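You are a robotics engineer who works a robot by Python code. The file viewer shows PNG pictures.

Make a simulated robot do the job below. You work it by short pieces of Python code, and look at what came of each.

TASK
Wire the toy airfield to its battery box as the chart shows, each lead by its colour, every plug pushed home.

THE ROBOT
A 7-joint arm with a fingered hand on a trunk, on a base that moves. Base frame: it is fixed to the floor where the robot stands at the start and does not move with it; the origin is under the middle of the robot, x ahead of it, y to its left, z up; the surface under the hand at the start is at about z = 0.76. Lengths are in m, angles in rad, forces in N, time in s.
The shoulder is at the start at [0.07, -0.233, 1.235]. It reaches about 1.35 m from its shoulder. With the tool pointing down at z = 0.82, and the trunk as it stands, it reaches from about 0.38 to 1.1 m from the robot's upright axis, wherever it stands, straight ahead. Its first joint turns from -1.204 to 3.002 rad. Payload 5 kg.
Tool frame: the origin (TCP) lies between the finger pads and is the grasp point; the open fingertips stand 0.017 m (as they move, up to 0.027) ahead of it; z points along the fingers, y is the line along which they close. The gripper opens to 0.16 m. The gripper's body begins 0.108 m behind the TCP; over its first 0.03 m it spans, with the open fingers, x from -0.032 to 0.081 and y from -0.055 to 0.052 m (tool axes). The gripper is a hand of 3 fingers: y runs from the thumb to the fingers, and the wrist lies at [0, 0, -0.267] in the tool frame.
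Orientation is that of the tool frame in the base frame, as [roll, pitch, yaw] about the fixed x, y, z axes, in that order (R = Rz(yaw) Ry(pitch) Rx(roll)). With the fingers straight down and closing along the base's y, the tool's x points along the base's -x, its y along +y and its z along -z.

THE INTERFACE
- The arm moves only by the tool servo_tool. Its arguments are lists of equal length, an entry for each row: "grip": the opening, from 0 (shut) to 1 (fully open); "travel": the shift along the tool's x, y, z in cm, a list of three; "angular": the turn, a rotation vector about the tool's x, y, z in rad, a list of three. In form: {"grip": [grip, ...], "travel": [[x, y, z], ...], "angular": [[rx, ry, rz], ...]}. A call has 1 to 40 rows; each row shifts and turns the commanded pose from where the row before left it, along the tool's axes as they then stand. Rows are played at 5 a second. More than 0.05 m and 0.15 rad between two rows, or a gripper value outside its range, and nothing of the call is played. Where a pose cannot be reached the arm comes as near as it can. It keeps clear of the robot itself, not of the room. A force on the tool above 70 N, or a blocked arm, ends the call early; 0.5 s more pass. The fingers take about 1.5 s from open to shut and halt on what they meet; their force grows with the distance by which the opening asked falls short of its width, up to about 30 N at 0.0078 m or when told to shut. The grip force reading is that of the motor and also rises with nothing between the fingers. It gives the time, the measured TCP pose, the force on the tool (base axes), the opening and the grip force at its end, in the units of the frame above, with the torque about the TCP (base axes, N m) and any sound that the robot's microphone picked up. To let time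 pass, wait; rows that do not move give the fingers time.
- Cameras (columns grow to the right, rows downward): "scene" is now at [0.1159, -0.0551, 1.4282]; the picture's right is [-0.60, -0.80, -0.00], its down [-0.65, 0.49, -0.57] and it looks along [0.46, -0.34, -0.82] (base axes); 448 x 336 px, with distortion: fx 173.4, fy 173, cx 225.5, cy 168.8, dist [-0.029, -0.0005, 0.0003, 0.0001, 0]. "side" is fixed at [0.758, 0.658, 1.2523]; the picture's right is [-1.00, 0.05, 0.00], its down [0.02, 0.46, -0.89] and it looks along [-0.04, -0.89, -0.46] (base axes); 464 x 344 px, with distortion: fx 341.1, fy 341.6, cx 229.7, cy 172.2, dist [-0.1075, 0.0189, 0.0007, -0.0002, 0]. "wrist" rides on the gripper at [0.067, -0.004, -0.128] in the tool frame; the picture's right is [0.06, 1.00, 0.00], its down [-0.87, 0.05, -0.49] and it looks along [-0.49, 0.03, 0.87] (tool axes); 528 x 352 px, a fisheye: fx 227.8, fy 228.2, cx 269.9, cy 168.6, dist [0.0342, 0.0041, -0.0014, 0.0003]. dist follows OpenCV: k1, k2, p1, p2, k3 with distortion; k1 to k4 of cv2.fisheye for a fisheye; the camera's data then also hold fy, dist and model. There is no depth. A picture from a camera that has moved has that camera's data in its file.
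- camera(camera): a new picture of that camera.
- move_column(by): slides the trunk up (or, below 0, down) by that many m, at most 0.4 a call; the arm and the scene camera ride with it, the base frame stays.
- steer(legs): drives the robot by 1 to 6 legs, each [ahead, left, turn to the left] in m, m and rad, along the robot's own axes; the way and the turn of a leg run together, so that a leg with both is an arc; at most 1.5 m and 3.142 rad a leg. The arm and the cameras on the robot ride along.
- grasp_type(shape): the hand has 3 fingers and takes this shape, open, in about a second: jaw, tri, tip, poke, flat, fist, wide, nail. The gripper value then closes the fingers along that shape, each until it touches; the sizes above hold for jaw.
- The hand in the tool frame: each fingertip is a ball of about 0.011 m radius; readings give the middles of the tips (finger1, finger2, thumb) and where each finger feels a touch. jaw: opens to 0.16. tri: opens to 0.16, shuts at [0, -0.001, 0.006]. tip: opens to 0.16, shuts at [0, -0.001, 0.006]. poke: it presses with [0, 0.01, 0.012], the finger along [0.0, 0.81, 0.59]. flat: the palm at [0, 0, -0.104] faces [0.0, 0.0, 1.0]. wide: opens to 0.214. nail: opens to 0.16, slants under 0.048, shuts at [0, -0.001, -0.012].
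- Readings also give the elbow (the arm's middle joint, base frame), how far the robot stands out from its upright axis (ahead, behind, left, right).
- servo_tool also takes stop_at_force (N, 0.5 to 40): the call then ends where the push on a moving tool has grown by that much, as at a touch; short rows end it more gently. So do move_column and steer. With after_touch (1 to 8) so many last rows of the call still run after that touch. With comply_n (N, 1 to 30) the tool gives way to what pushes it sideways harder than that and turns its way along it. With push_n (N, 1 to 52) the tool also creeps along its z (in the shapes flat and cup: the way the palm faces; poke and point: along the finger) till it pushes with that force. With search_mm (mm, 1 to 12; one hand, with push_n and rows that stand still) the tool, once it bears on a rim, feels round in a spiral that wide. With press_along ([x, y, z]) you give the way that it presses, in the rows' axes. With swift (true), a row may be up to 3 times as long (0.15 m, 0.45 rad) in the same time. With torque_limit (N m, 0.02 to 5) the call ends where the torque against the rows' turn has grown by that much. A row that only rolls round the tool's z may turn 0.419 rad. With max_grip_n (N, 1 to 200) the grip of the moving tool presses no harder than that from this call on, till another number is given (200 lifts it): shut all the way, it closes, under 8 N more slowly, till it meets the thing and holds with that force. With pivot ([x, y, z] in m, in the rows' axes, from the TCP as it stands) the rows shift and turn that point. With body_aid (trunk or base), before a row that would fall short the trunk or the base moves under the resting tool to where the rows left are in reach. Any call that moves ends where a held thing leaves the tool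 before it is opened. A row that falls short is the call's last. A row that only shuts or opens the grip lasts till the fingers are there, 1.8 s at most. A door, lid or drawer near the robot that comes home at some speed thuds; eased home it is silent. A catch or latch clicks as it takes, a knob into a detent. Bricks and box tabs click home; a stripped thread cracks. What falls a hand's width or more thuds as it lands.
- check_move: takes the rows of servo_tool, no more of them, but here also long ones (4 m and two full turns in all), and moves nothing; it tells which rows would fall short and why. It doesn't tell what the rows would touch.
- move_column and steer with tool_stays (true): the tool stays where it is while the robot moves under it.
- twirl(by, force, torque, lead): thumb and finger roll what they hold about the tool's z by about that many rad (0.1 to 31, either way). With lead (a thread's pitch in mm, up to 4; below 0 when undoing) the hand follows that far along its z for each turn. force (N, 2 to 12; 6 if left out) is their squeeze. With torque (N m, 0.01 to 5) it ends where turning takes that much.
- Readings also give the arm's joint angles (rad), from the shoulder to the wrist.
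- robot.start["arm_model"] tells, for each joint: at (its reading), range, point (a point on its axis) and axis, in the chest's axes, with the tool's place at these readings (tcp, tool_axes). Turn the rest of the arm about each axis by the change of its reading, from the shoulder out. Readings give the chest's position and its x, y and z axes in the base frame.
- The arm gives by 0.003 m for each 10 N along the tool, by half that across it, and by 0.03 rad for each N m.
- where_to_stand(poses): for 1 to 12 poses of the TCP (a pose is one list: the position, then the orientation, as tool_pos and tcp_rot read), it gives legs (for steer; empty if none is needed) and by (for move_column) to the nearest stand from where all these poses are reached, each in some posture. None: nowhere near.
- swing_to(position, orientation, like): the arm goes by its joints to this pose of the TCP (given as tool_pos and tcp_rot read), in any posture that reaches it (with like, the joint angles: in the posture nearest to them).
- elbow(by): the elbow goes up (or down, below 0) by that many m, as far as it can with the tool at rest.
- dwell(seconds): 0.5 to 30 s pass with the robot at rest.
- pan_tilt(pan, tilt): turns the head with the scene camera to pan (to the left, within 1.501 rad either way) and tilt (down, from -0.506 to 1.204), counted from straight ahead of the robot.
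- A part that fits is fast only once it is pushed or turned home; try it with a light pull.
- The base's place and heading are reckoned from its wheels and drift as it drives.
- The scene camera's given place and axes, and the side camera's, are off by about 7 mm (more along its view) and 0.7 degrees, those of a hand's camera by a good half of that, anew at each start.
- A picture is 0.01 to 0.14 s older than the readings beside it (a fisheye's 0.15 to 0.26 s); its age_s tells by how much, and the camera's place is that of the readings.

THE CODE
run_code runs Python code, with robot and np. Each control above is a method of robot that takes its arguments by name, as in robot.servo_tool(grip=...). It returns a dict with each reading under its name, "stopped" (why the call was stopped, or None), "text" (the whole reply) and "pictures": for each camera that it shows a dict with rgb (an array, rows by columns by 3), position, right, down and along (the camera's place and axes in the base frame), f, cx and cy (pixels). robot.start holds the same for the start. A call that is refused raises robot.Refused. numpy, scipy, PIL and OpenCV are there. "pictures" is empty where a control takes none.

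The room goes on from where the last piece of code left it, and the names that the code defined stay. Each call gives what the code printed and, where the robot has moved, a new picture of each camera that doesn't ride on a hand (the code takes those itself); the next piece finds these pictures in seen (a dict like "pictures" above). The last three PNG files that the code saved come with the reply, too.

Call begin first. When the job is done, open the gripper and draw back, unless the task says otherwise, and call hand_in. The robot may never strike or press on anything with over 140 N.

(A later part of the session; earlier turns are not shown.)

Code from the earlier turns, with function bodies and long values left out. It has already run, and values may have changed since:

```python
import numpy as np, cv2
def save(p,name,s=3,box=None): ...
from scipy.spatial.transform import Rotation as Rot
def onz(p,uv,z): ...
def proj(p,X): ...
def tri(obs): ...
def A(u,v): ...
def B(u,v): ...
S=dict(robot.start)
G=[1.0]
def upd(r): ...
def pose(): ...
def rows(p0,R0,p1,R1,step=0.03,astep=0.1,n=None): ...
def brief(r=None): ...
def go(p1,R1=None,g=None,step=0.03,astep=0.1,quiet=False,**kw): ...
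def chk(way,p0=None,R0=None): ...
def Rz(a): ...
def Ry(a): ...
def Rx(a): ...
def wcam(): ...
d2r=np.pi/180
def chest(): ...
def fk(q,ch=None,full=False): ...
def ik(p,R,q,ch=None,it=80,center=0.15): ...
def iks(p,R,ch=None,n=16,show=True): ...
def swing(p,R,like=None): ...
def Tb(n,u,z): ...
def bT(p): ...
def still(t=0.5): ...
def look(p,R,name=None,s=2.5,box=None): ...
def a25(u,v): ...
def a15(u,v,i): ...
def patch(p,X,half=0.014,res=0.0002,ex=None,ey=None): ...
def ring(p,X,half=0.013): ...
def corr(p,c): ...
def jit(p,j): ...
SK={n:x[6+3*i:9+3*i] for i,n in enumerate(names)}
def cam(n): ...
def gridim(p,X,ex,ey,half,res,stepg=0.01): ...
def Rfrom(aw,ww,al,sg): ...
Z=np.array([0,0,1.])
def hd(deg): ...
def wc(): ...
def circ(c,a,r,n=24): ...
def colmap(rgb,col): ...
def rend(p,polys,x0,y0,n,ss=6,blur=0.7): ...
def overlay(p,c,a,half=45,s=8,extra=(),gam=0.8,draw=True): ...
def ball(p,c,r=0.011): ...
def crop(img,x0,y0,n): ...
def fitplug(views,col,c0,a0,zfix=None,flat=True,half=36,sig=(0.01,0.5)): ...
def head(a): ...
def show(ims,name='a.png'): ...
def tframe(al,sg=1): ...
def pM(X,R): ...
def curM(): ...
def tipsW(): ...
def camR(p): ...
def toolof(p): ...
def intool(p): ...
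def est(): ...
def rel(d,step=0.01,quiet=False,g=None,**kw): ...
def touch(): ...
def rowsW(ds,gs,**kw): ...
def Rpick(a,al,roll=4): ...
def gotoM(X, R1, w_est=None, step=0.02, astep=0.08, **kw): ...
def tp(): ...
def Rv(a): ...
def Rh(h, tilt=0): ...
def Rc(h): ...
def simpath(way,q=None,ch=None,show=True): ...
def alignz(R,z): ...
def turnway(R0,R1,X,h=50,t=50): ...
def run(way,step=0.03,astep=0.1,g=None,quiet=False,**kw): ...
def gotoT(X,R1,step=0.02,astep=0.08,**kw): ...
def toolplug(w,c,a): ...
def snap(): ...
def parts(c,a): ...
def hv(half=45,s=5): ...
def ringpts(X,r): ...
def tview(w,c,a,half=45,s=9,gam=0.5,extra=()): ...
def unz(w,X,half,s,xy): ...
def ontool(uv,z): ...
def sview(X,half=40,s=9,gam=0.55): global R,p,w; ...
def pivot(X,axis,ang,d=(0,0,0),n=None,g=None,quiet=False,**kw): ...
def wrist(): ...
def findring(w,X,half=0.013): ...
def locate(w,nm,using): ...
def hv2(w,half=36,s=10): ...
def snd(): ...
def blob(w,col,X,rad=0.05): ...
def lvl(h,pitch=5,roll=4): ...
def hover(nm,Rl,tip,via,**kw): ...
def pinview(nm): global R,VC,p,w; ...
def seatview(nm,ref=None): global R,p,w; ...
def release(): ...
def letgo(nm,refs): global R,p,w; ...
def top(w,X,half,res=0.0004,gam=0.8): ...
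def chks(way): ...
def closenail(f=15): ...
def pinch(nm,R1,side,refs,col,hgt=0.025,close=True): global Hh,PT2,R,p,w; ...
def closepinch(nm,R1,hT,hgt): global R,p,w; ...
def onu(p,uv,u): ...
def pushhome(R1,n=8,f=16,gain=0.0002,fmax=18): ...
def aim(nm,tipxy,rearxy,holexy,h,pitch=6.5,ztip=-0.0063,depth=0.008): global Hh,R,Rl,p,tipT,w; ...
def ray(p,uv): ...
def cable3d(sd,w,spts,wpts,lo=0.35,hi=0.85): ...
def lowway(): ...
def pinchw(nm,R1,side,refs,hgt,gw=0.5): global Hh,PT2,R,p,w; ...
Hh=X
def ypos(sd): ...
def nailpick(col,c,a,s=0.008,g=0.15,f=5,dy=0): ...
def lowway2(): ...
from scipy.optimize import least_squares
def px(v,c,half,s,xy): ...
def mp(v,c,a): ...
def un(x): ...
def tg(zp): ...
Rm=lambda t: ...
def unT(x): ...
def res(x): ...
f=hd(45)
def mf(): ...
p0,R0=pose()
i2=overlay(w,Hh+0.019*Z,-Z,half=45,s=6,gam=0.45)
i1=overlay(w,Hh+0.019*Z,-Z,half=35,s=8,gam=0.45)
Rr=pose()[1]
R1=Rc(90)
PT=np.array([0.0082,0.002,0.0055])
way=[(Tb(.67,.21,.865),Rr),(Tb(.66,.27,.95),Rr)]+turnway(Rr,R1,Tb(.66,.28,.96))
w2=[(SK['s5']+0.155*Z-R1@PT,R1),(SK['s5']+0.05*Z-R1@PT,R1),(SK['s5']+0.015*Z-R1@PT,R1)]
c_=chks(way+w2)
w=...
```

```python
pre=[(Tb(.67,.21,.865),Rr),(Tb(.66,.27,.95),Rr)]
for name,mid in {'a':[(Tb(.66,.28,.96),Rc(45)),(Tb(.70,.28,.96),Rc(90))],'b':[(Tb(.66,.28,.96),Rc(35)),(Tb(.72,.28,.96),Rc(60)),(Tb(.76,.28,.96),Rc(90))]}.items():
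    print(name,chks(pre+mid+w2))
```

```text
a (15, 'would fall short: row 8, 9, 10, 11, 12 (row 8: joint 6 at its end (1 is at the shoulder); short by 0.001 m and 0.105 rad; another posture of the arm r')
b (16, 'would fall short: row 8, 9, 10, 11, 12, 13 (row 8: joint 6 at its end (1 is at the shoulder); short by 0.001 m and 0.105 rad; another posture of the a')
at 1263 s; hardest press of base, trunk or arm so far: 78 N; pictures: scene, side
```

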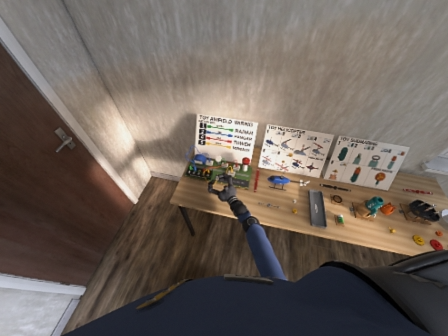

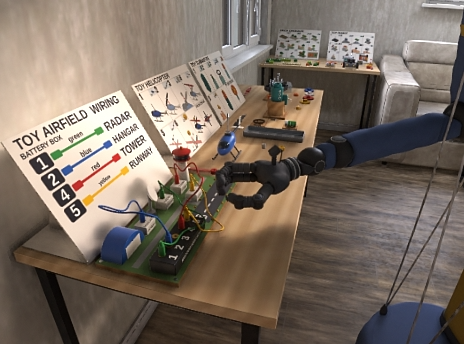

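```python
run([(Tb(.67,.21,.865),Rr),(Tb(.665,.25,.90),Rr)],step=0.025)
upd(robot.move_column(by=0.10));brief();print(bT(pose()[0]))
mid=[(Tb(.66,.28,.96),Rc(45)),(Tb(.70,.28,.96),Rc(90))]
print(chks(mid+w2))
```

```text
t 1264.1 pos [0.7129 0.0102 0.8997] rot [ 2.382 -1.435  1.198] F [-0.1, 0.2, 0.4] T [0.05, 0.02, -0.06] op 0.027 gf 0.1 stop None
[-0.244, 0.0, -0.206, 1.817, -0.23, -0.117, 1.428] [ 0.05 -0.22  0.96]
t 1265.2 pos [0.7133 0.0072 0.9361] rot [ 2.389 -1.435  1.196] F [-0.4, 0.2, 0.3] T [-0.02, 0.01, -0.01] op 0.027 gf 0.0 stop None
[0.6678 0.2507 0.9361]
(12, 'would fall short: row 6, 7 (row 6: joint 6 at its end (1 is at the shoulder); short by 0.012 m and 0.244 rad; another posture of the arm reaches the l')
at 1265 s; hardest press of base, trunk or arm so far: 78 N; pictures: scene, side
```

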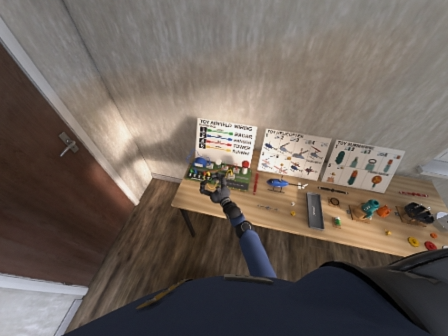

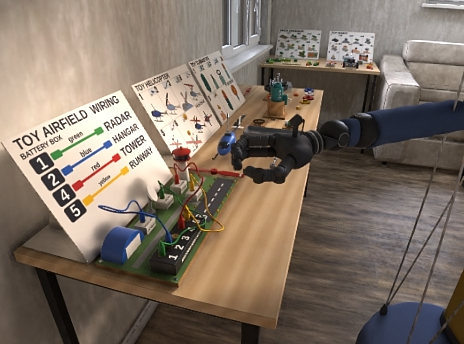

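```python
def tilt(R_,deg,h_=45): return Rot.from_rotvec(-hd(h_+90)*deg*d2r).as_matrix()@R_
print(bT(tilt(Rc(90),20)[:,2]))
mid=[(Tb(.68,.28,.96),tilt(Rc(45),25)),(Tb(.72,.28,.96),tilt(Rc(90),20))]
c_=chks(mid+w2);print(c_)
if 'every row' in c_[1]:
    run(mid,step=0.03,astep=0.12)
    upd(robot.grasp_type(shape='tip'));G[0]=1.0
    rowsW([[0,0,0]]*4,[0.6]*4)
    go(*w2[0],step=0.02,astep=0.08);still()
    w,p,R=est();save(w,'a.png',2.5);tp()
    save(cam('side'),'c.png',6,(110,100,290,280))
```

```text
[ 0.2418  0.2418 -0.9397]
(12, "would fall short: row 5 (row 5: the arm would meet the robot's body; short by 0.003 m and 0.052 rad; another posture of the arm reaches the last pose;")
at 1265 s; hardest press of base, trunk or arm so far: 78 N; pictures: scene, side
```

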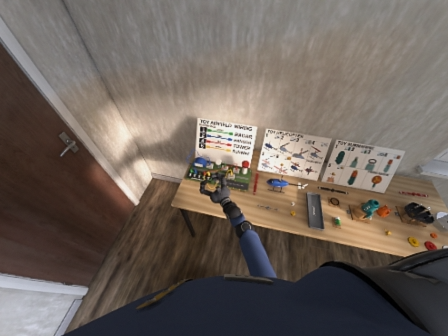

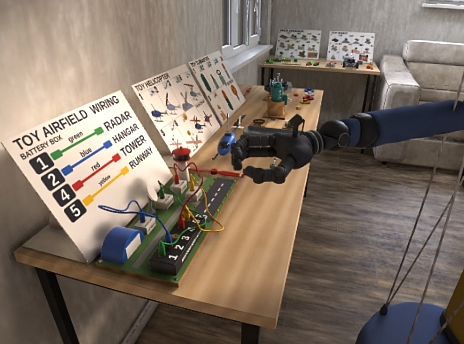

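```python
cands=[[(Tb(.69,.24,.955),tilt(Rc(45),45)),(Tb(.72,.26,.955),tilt(Rc(70),22)),(Tb(.74,.28,.955),tilt(Rc(90),15))],
[(Tb(.70,.28,.96),tilt(Rc(45),50)),(Tb(.73,.28,.96),tilt(Rc(60),25)),(Tb(.75,.28,.96),tilt(Rc(90),15))]]
for mid in cands:
    c_=chks(mid+w2);print(c_)
    if 'every row' in c_[1]:
        run(mid,step=0.03,astep=0.12)
        upd(robot.grasp_type(shape='tip'));G[0]=1.0
        rowsW([[0,0,0]]*4,[0.6]*4)
        go(*w2[0],step=0.02,astep=0.08);still()
        w,p,R=est();save(w,'a.png',2.5);tp()
        save(cam('side'),'c.png',6,(110,100,290,280))
        break
```

```text
(11, 'would fall short: row 5, 6 (row 5: joint 5, 7 at its end (1 is at the shoulder); short by 0.005 m and 0.087 rad; another posture of the arm reaches th')
(11, 'would fall short: row 5, 6 (row 5: joint 5, 7 at its end (1 is at the shoulder); short by 0.003 m and 0.052 rad; another posture of the arm reaches th')
at 1265 s; hardest press of base, trunk or arm so far: 78 N; pictures: scene, side
```

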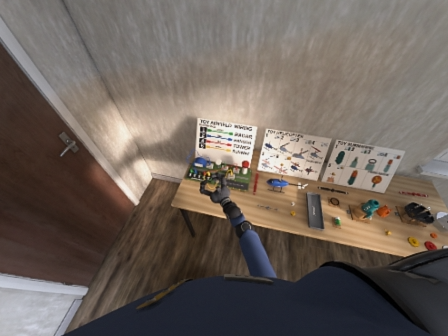

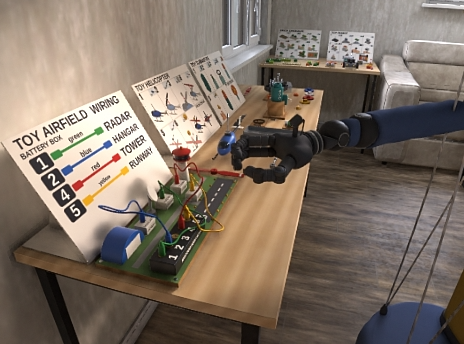

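```python
cands=[[(Tb(.69,.26,.96),tilt(Rc(80),65)),(Tb(.72,.28,.96),tilt(Rc(90),35)),(Tb(.75,.28,.96),tilt(Rc(90),15))],
[(Tb(.69,.26,.96),tilt(Rc(100),65)),(Tb(.72,.28,.96),tilt(Rc(100),35)),(Tb(.75,.28,.96),tilt(Rc(95),15))],
[(Tb(.69,.26,.96),tilt(Rc(65),65)),(Tb(.72,.28,.96),tilt(Rc(90),45)),(Tb(.75,.28,.96),tilt(Rc(90),15))]]
for mid in cands:
    c_=chks(mid+w2);print(c_)
    if 'every row' in c_[1]:
        run(mid,step=0.03,astep=0.12)
        upd(robot.grasp_type(shape='tip'));G[0]=1.0
        rowsW([[0,0,0]]*4,[0.6]*4)
        go(*w2[0],step=0.02,astep=0.08);still()
        w,p,R=est();save(w,'a.png',2.5);tp()
        save(cam('side'),'c.png',6,(110,100,290,280))
        break
```

```text
(11, 'every row is in reach')
t 1272.3 pos [0.8018 0.0078 0.9582] rot [ 2.955 -0.19   1.24 ] F [0.4, 0.1, 0.5] T [-0.03, -0.04, 0.0] op 0.0272 gf 0.1 stop None
[1.14, 0.422, -1.429, 1.6, -1.297, -0.557, 2.953] [ 0.67 -0.22  1.33]
t 1275.5 pos [0.8018 0.008  0.9582] rot [ 2.957 -0.187  1.238] F [0.5, -1.0, 0.1] T [0.02, -0.01, 0.03] op 0.0963 gf 0.1 stop None
t 1276.8 pos [ 0.8269 -0.0001  0.9646] rot [ 3.138 -0.003  1.223] F [0.1, 0.1, 0.3] T [0.03, 0.03, 0.01] op 0.0963 gf 0.0 stop None
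[[0.0146, 0.0579, 0.0053], [-0.0154, 0.0576, 0.0059], [0.001, -0.06, 0.0047]] no touch
at 1277 s; hardest press of base, trunk or arm so far: 78 N; pictures: scene, side, a.png, c.png
```

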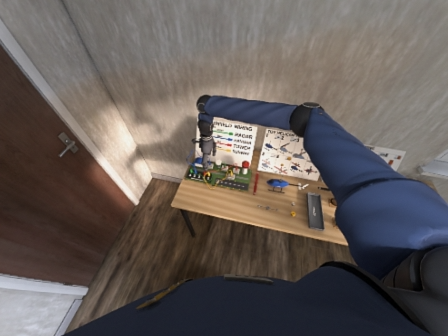

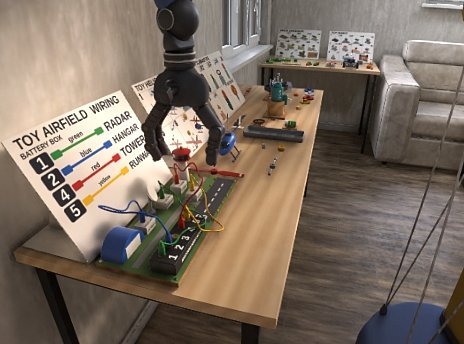

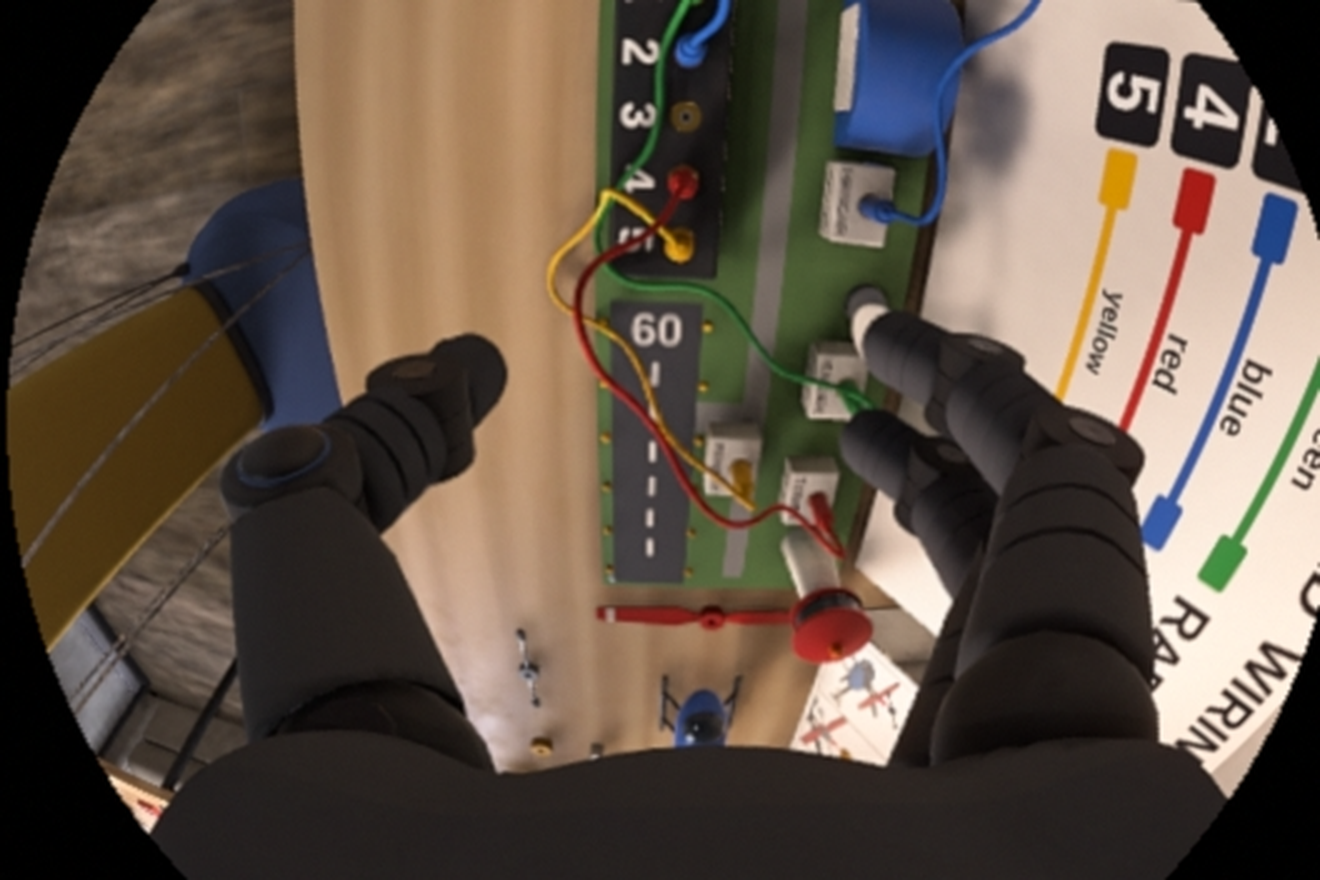

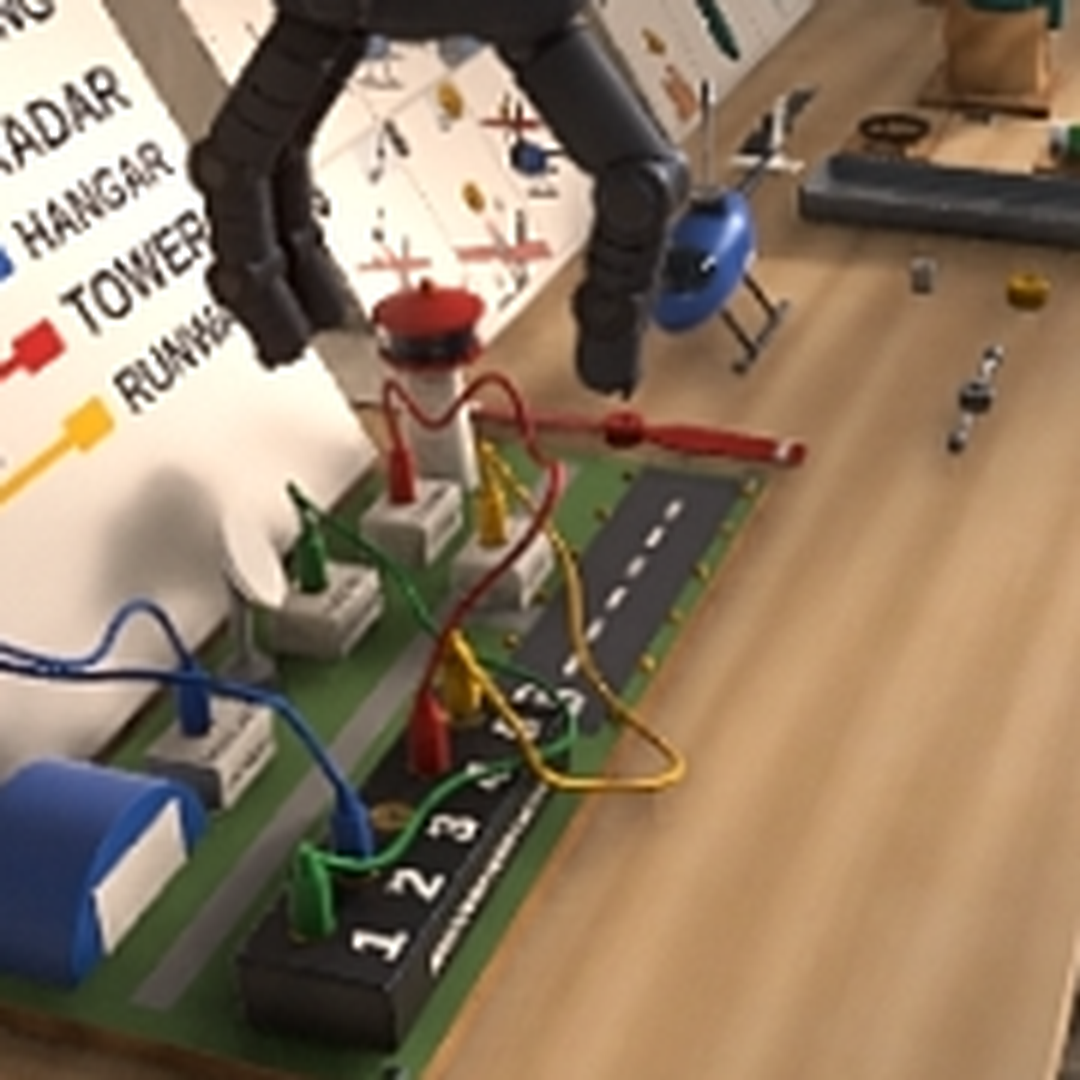

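```python
sd=cam('side')
def tri2(pa,qa,pb,qb):
    s_=least_squares(lambda X: np.r_[proj(pa,X)-qa,proj(pb,X)-qb],Tb(.72,.3,.8));return np.round(bT(s_.x),3),np.round(s_.fun,1)
for qa,qb in [((610,192),(550,778)),((550,280),(682,768)),((580,300),(557,470))]:
    print(tri2(w,np.array(qa)/2.5,sd,np.array(qb)/6+[110,100]))
PT2=PT.copy()
go(SK['s5']+0.10*Z-R1@PT2,R1,step=0.012,stop_at_force=4,quiet=True);still()
w,p,R=est();save(w,'a.png',2.5);tp()
for n_ in ['s3']:
    X,s=findring(w,SK[n_]);print(n_,np.round(bT(X-SK[n_])*1000,1),s)
print(S['joint angles'])
```

```text
(array([0.739, 0.311, 0.789]), array([-2.2,  1.2, -4. ,  1. ]))
(array([0.702, 0.254, 0.762]), array([-1.2,  0.8, -2. ,  0.9]))
(array([0.742, 0.287, 0.905]), array([-1.7,  1.1, -4.5,  1.8]))
[[0.0146, 0.0579, 0.0053], [-0.0154, 0.0576, 0.0059], [0.001, -0.06, 0.0047]] no touch
s3 [ 0.2 -0.2  0. ] 0.8590848
[1.265, 0.265, -1.655, 1.253, -1.319, -0.23, 2.892]
at 1280 s; hardest press of base, trunk or arm so far: 78 N; pictures: scene, side, a.png
```

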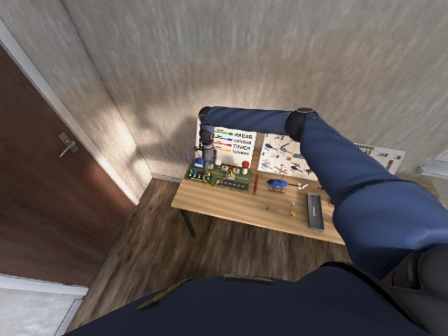

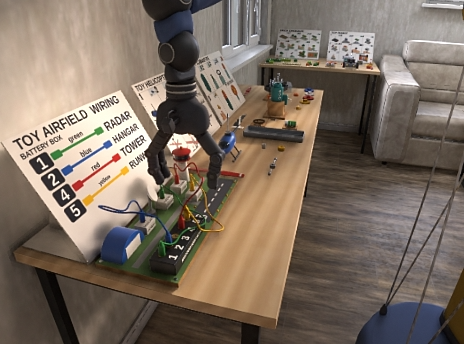

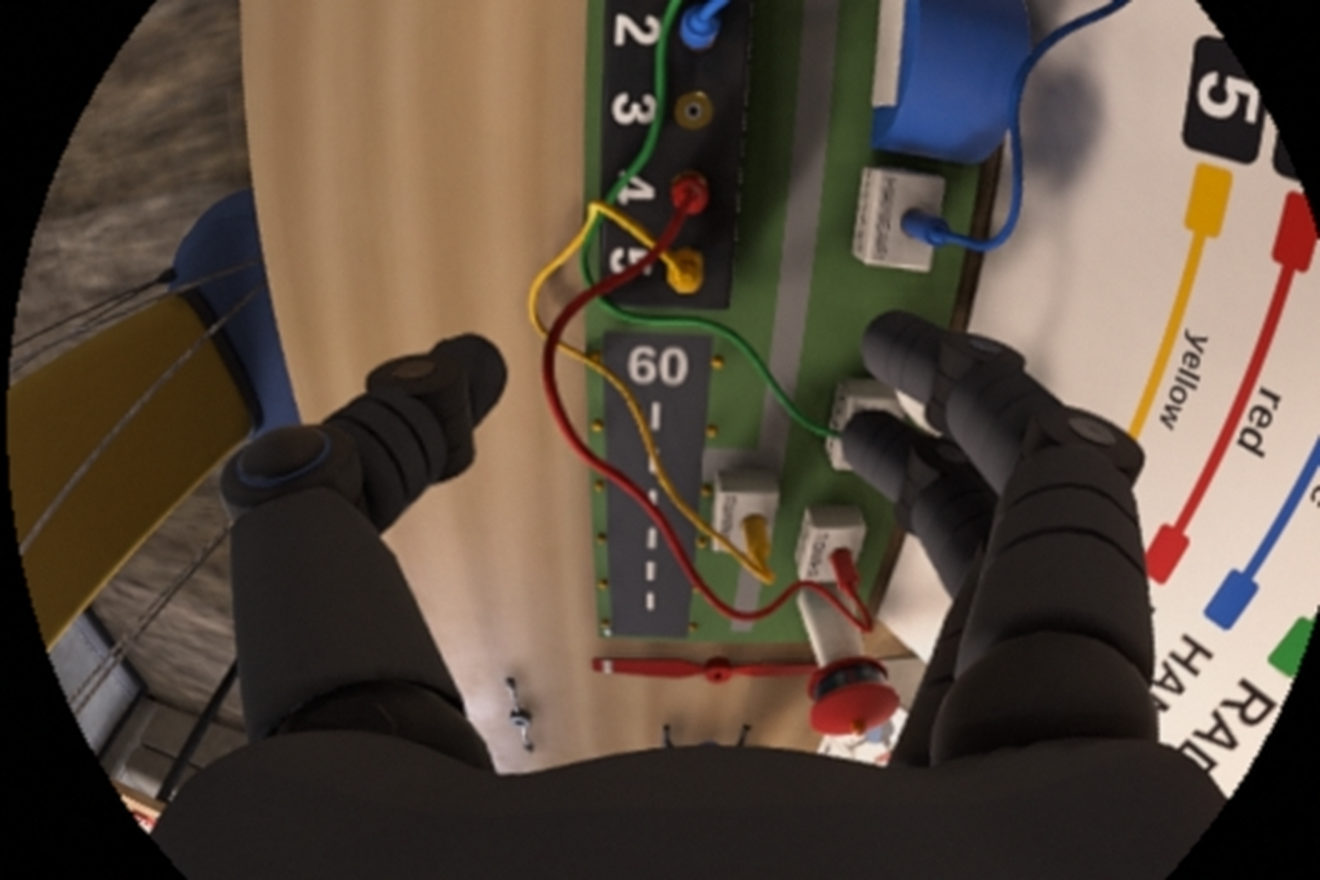

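```python
go(SK['s5']+0.05*Z-R1@PT2,R1,step=0.012,stop_at_force=4,quiet=True)
rowsW([[0,0,0]]*5,[0.52,0.44,0.36,0.3,0.3]);still()
w,p,R=est();save(w,'a.png',2.5);tp()
X,s=findring(w,SK['s3']);off=X-SK['s3'];print(np.round(bT(off)*1000,1),s)
Hh=SK['s5']+off
print(toolplug(w,Hh+0.028*Z,-Z)[0])
show([overlay(w,Hh+0.019*Z,-Z,half=40,s=9,gam=0.55,draw=d_,extra=[circ(Hh,Z,0.008)]) for d_ in (False,True)],'b.png')
```

```text
t 1286.1 pos [0.8278 0.0005 0.8563] rot [-3.138  0.008  1.221] F [-0.6, -0.1, -0.1] T [0.0, 0.01, -0.06] op 0.0474 gf 0.2 stop None
[[0.0152, 0.0335, 0.0058], [-0.0151, 0.0347, 0.0069], [0.0002, -0.0358, 0.0058]] no touch
[0.8 0.6 0. ] 0.8709829
[0.0052 0.0018 0.0271]
at 1287 s; hardest press of base, trunk or arm so far: 78 N; pictures: scene, side, a.png, b.png
```

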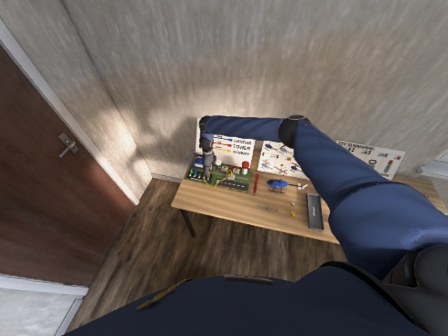

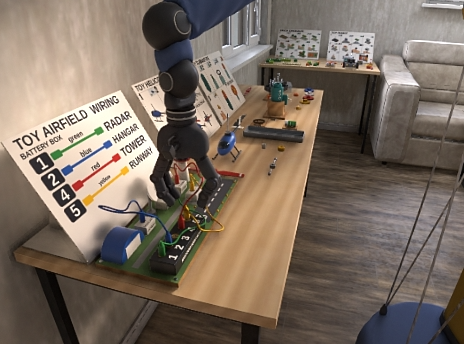

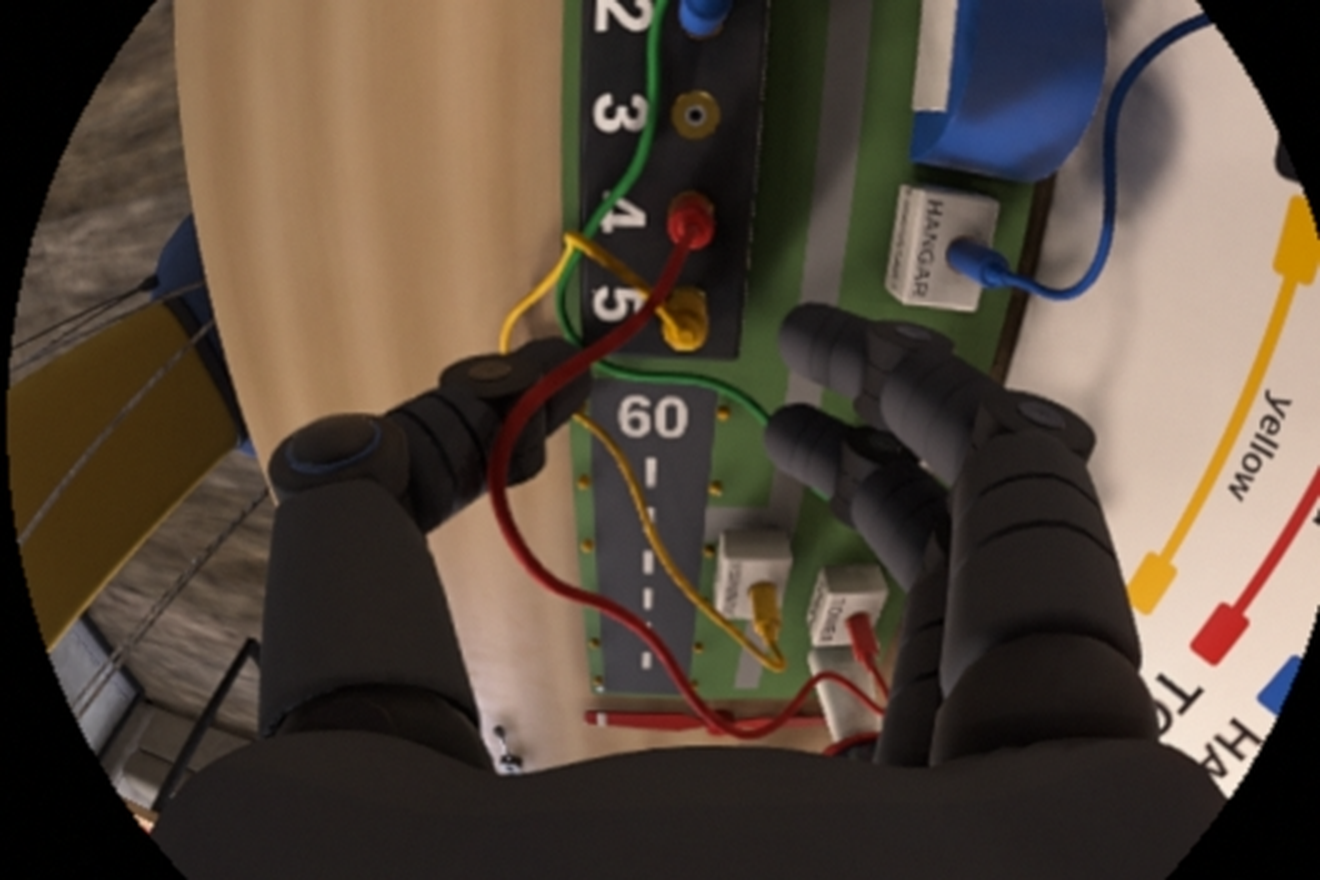

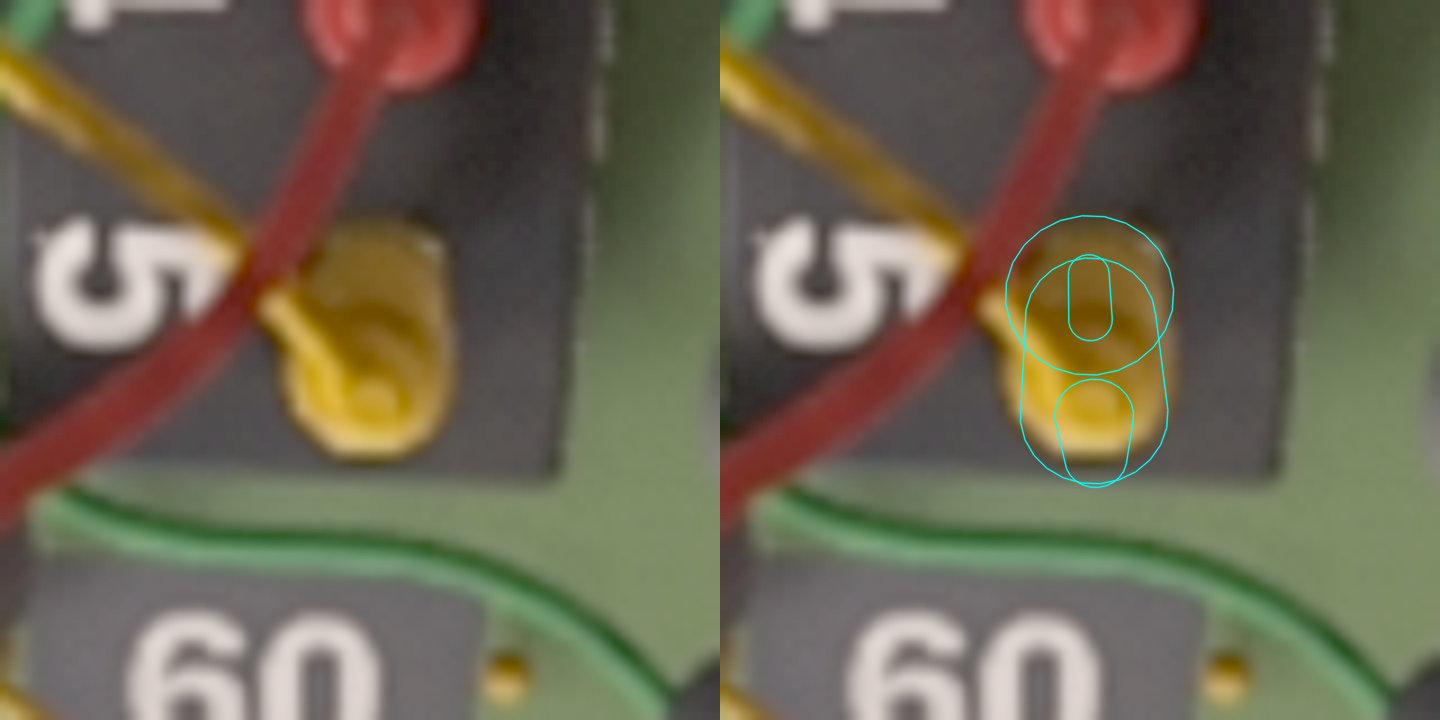

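```python
hgt=0.029
gotoT(Hh+R1[:,0]*0.0012+hgt*Z-R1@PT2,R1,step=0.006,astep=0.05,quiet=True,stop_at_force=4)
rowsW([[0,0,0]]*4,[0.24,0.19,0.18,0.18]);still()
w,p,R=est();tp()
X,s=findring(w,SK['s3']);off=X-SK['s3'];print(np.round(bT(off)*1000,1),s)
Hh=SK['s5']+off
hT=toolplug(w,Hh+hgt*Z,-Z)[0];print(hT)
show([overlay(w,Hh+0.019*Z,-Z,half=45,s=8,gam=0.55,draw=d_,extra=[circ(Hh,Z,0.008)]) for d_ in (False,True)],'b.png');save(w,'a.png',2)
```

```text
t 1289.9 pos [ 0.8289 -0.001   0.8373] rot [-3.141 -0.006  1.223] F [-0.1, -0.6, -0.4] T [-0.02, -0.03, 0.0] op 0.0263 gf 0.1 stop None
[[0.0152, 0.0247, 0.0069], [-0.0141, 0.0252, 0.007], [-0.0001, -0.0252, 0.0052]] no touch
[-0.4 -1.4  0. ] 0.8777432
[0.0067 0.0004 0.0066]
at 1290 s; hardest press of base, trunk or arm so far: 78 N; pictures: scene, side, b.png, a.png
```

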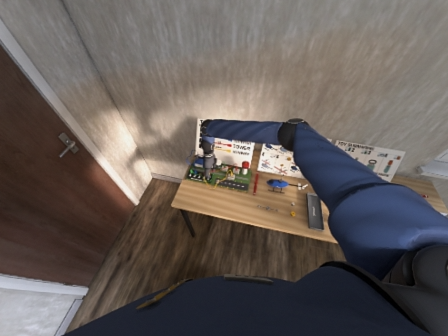

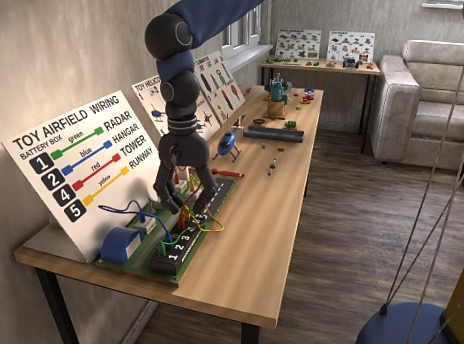

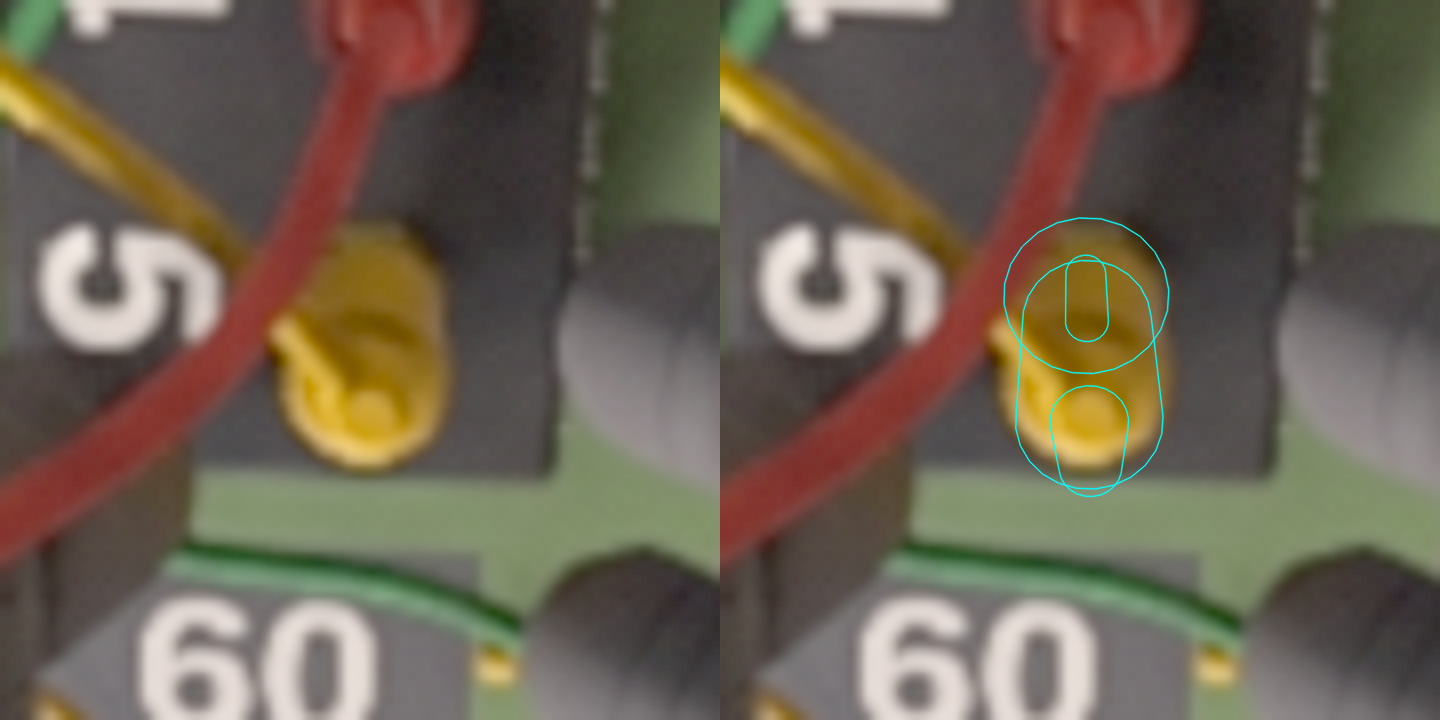

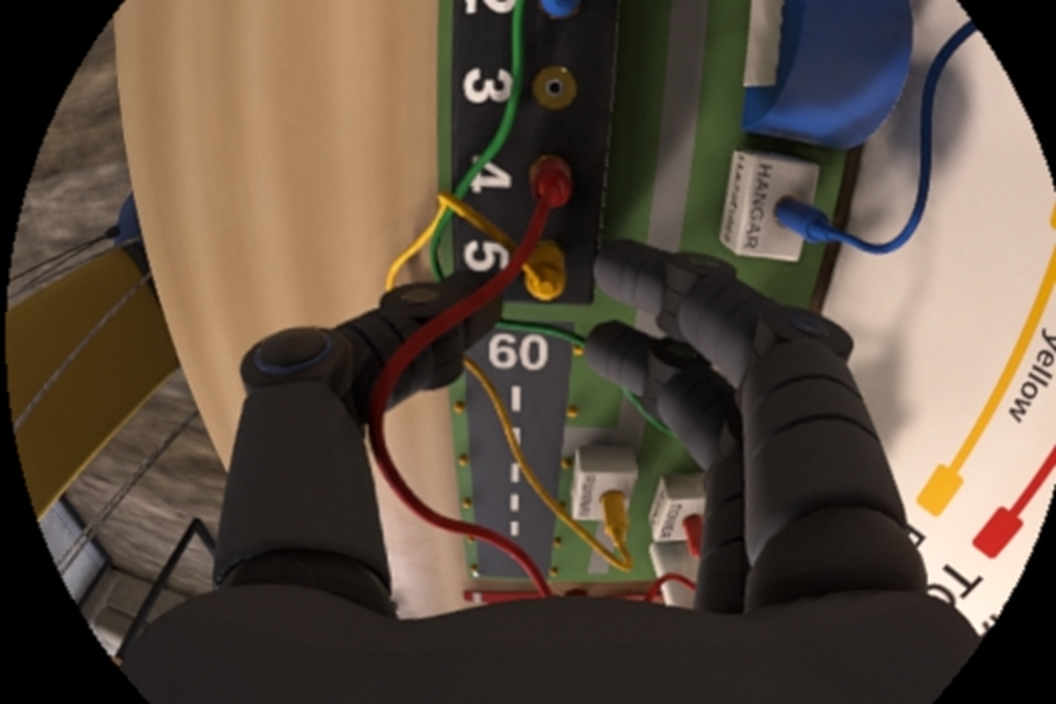

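```python
i1=closepinch('s5',R1,np.array([0.0083,0.0004,0.0066]),hgt)
X,s=findring(w,SK['s3']);Hh=SK['s5']+X-SK['s3'];print('upright axis in tool',toolplug(w,Hh+hgt*Z,-Z)[0],s)
show([i1,overlay(w,Hh+0.019*Z,-Z,half=40,s=9,gam=0.55,extra=[circ(Hh,Z,0.008)])])
```

```text
t 1293.3 pos [0.8257 0.0003 0.8364] rot [-3.141 -0.006  1.223] F [-0.3, -0.2, -0.3] T [0.04, 0.0, 0.02] op 0.0082 gf 3.1 stop None
[[0.015, 0.0151, 0.0057], [-0.0152, 0.0126, 0.0052], [0.0002, -0.0121, 0.0039]] [[0.0101, 0.0067, 0.0059], None, [0.0048, -0.0037, 0.0041]]
[-0.2033  0.0846 -0.1   ]
axis in tool [0.0058 0.0013 0.0055]
upright axis in tool [0.007  0.0035 0.0055] 0.90616274
at 1293 s; hardest press of base, trunk or arm so far: 78 N; pictures: scene, side, a.png
```

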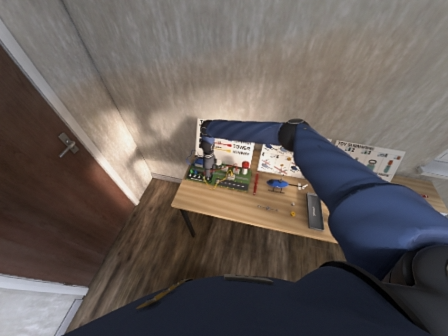

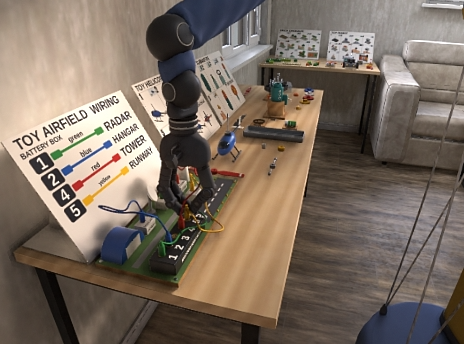

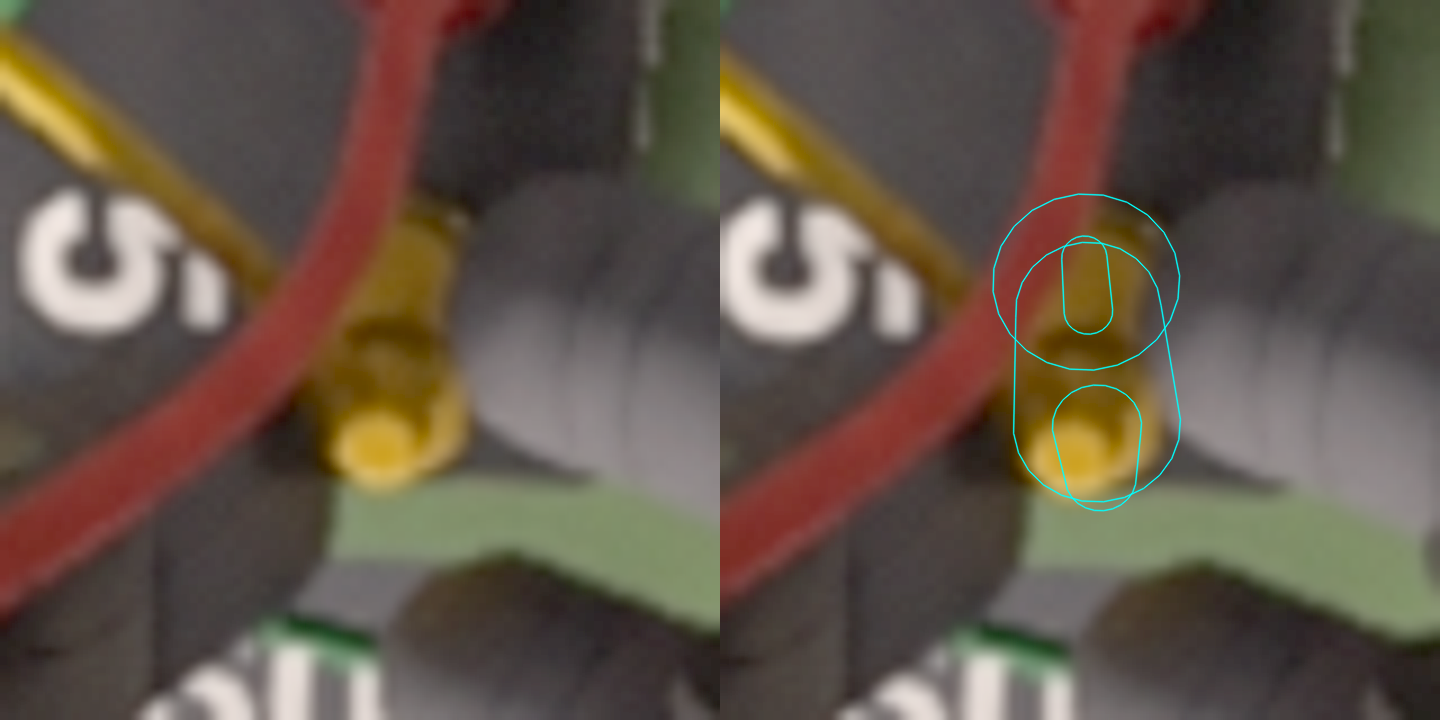

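```python
rowsW([R1@np.array([-0.0002,0.0004,0])]*3+[[0,0,0]]*3,[0]*6,max_grip_n=20);tp();print(R1.T@np.array(S['mean force']))
w,p,R=est();X,s=findring(w,SK['s3']);Hh=SK['s5']+X-SK['s3'];print('upright axis in tool',toolplug(w,Hh+hgt*Z,-Z)[0],s)
i1=overlay(w,Hh+0.019*Z,-Z,half=40,s=9,gam=0.55,extra=[circ(Hh,Z,0.008)])
ok=pushhome(R1,n=9,f=22);print(ok);tp()
w,p,R=est();X,s=findring(w,SK['s3']);Hh=SK['s5']+X-SK['s3']
show([i1,overlay(w,Hh+0.012*Z,-Z,half=40,s=9,gam=0.55,extra=[circ(Hh,Z,0.008)])])
```

```text
t 1294.8 pos [ 0.8263 -0.0005  0.8359] rot [-3.141 -0.006  1.223] F [0.6, 1.5, -0.1] T [-0.01, 0.0, 0.01] op 0.0059 gf 19.5 stop None
[[0.0155, 0.0156, 0.0062], [-0.015, 0.0029, 0.0022], [-0.0002, -0.0101, 0.0029]] [[0.0127, 0.0086, 0.0065], None, [0.0026, -0.0017, 0.0032]]
[ 0.6707  0.1177 -0.02  ]
upright axis in tool [0.007  0.0027 0.0048] 0.89470124
t 1295.9 pos [0.827  0.0006 0.8354] rot [ 3.14  -0.007  1.222] F [0.9, 0.2, 3.1] T [0.05, -0.09, 0.01] op 0.0055 gf 22.2 stop None
   [ 0.9947  0.7447 -2.16  ] [] [[0.0122, 0.0091, 0.0062], None, [0.0025, -0.0018, 0.0031]]
t 1297.0 pos [0.8279 0.0007 0.8339] rot [-3.141 -0.007  1.222] F [-0.8, 0.1, 5.5] T [0.04, -0.02, 0.0] op 0.0055 gf 22.3 stop None
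   [ 0.4383 -0.0531 -4.52  ] [] [[0.0122, 0.0085, 0.006], None, [0.0032, -0.0025, 0.003]]
t 1298.1 pos [0.8264 0.0005 0.8339] rot [-3.141 -0.009  1.222] F [-0.6, -0.5, 6.8] T [0.08, -0.07, 0.03] op 0.0056 gf 21.8 stop None
   [-0.2438 -1.167  -7.73  ] [] [[0.0111, 0.0084, 0.0064], None, [0.0035, -0.0019, 0.003]]
t 1299.2 pos [0.8266 0.     0.8346] rot [ 3.139 -0.01   1.221] F [-0.2, -1.1, 13.0] T [0.1, -0.11, -0.02] op 0.0055 gf 21.3 stop None
   [ -1.273   -0.1645 -12.77  ] [] [[0.0125, 0.0093, 0.0066], None, [0.0031, -0.0006, 0.0023]]
t 1300.3 pos [ 0.8267 -0.0004  0.8342] rot [ 3.139 -0.012  1.221] F [-1.4, -0.8, 14.9] T [0.13, -0.13, 0.04] op 0.0056 gf 22.0 stop None
   [ -1.3569  -0.4533 -15.01  ] [] [[0.0118, 0.0092, 0.0056], None, [0.0034, -0.0012, 0.0034]]
t 1301.4 pos [ 0.8262 -0.0004  0.8315] rot [ 3.139 -0.012  1.221] F [-1.7, -1.3, 17.6] T [0.13, -0.1, 0.01] op 0.0058 gf 22.5 stop None
   [ -1.6758  -1.3588 -17.39  ] [] [[0.0116, 0.01, 0.006], None, [0.003, -0.0007, 0.0033]]
t 1302.5 pos [ 0.8275 -0.0001  0.8308] rot [ 3.139 -0.012  1.221] F [-3.0, -0.8, 17.9] T [0.14, -0.15, 0.02] op 0.006 gf 22.2 stop None
   [ -1.3854  -1.4964 -18.65  ] [] [[0.0121, 0.0088, 0.0059], None, [0.003, -0.0008, 0.0019]]
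False
[[0.0155, 0.0156, 0.0062], [-0.015, 0.0029, 0.0022], [0.0005, -0.0078, 0.0022]] [[0.0121, 0.0088, 0.0059], None, [0.003, -0.0008, 0.0019]]
at 1303 s; hardest press of base, trunk or arm so far: 78 N; pictures: scene, side, a.png
```

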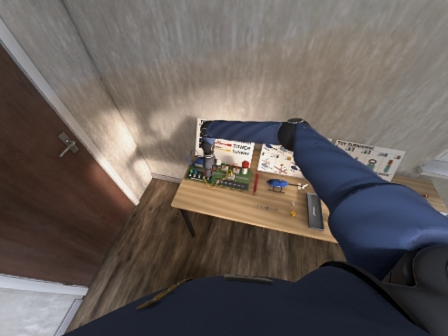

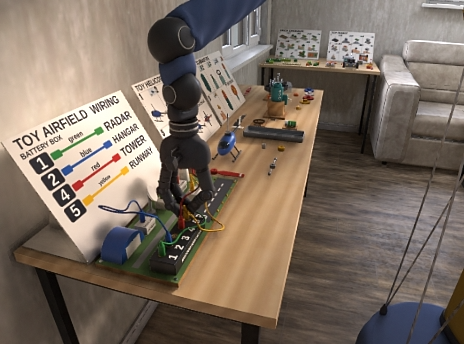

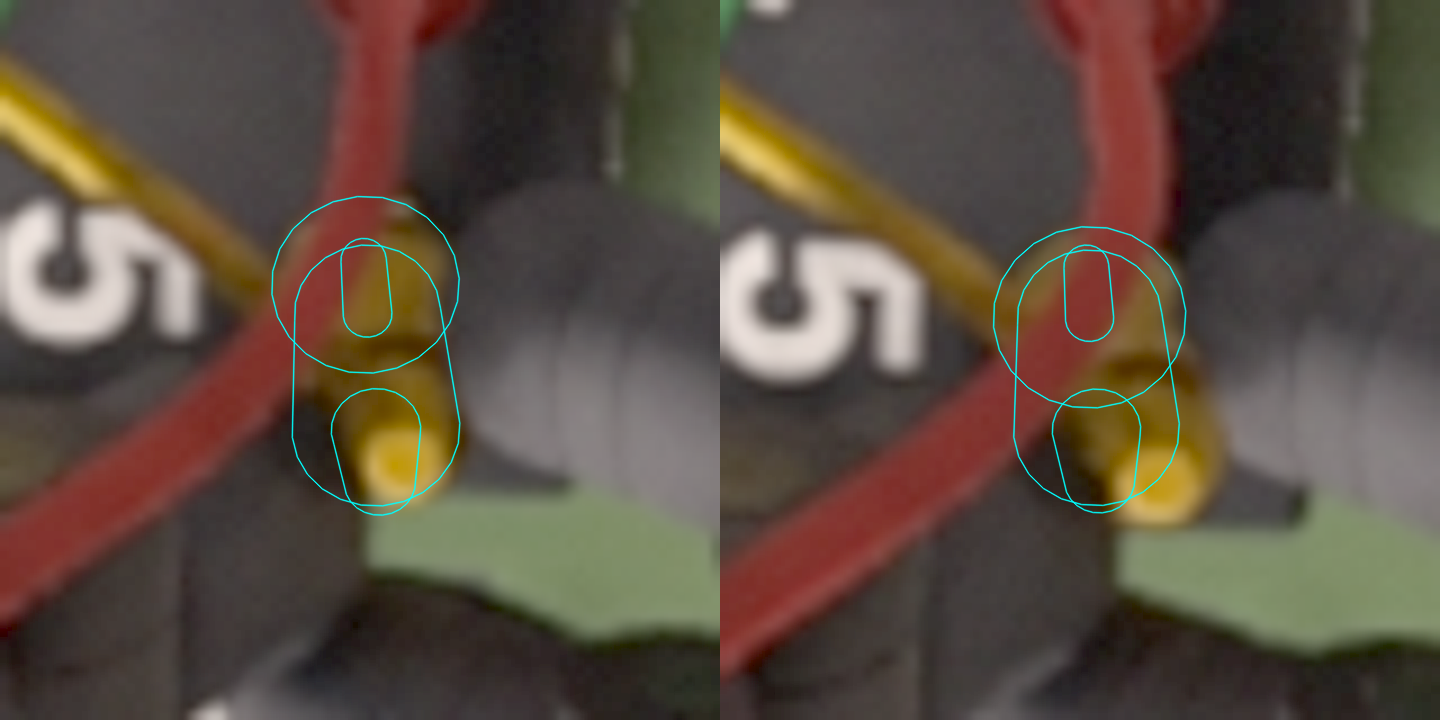

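```python
def look(hh=0.015):
    global w,p,R,Hh
    w,p,R=est();X,s=findring(w,SK['s3']);Hh=SK['s5']+X-SK['s3'];print('upright axis in tool',toolplug(w,Hh+hgt*Z,-Z)[0],round(float(s),2),R1.T@np.array(S['mean force']),snd())
    return overlay(w,Hh+hh*Z,-Z,half=40,s=9,gam=0.55,extra=[circ(Hh,Z,0.008)])
rowsW([0.001*Z+R1@np.array([-0.0001,-0.0008,0])]*3+[[0,0,0]]*4,[0]*7);tp()
show([look()])
```

```text
t 1304.0 pos [0.8253 0.0009 0.8299] rot [ 3.136 -0.013  1.22 ] F [2.9, -1.4, 11.9] T [0.11, -0.14, -0.05] op 0.0061 gf 21.3 stop None
[[0.0155, 0.0156, 0.0062], [-0.015, 0.0029, 0.0022], [0.0005, -0.0078, 0.0022]] [[0.0116, 0.0102, 0.0066], None, [0.0025, -0.0012, 0.0026]]
upright axis in tool [ 0.007   0.0041 -0.0009] 0.9 [ -0.0934   2.024  -10.97  ] []
at 1304 s; hardest press of base, trunk or arm so far: 78 N; pictures: scene, side, a.png
```

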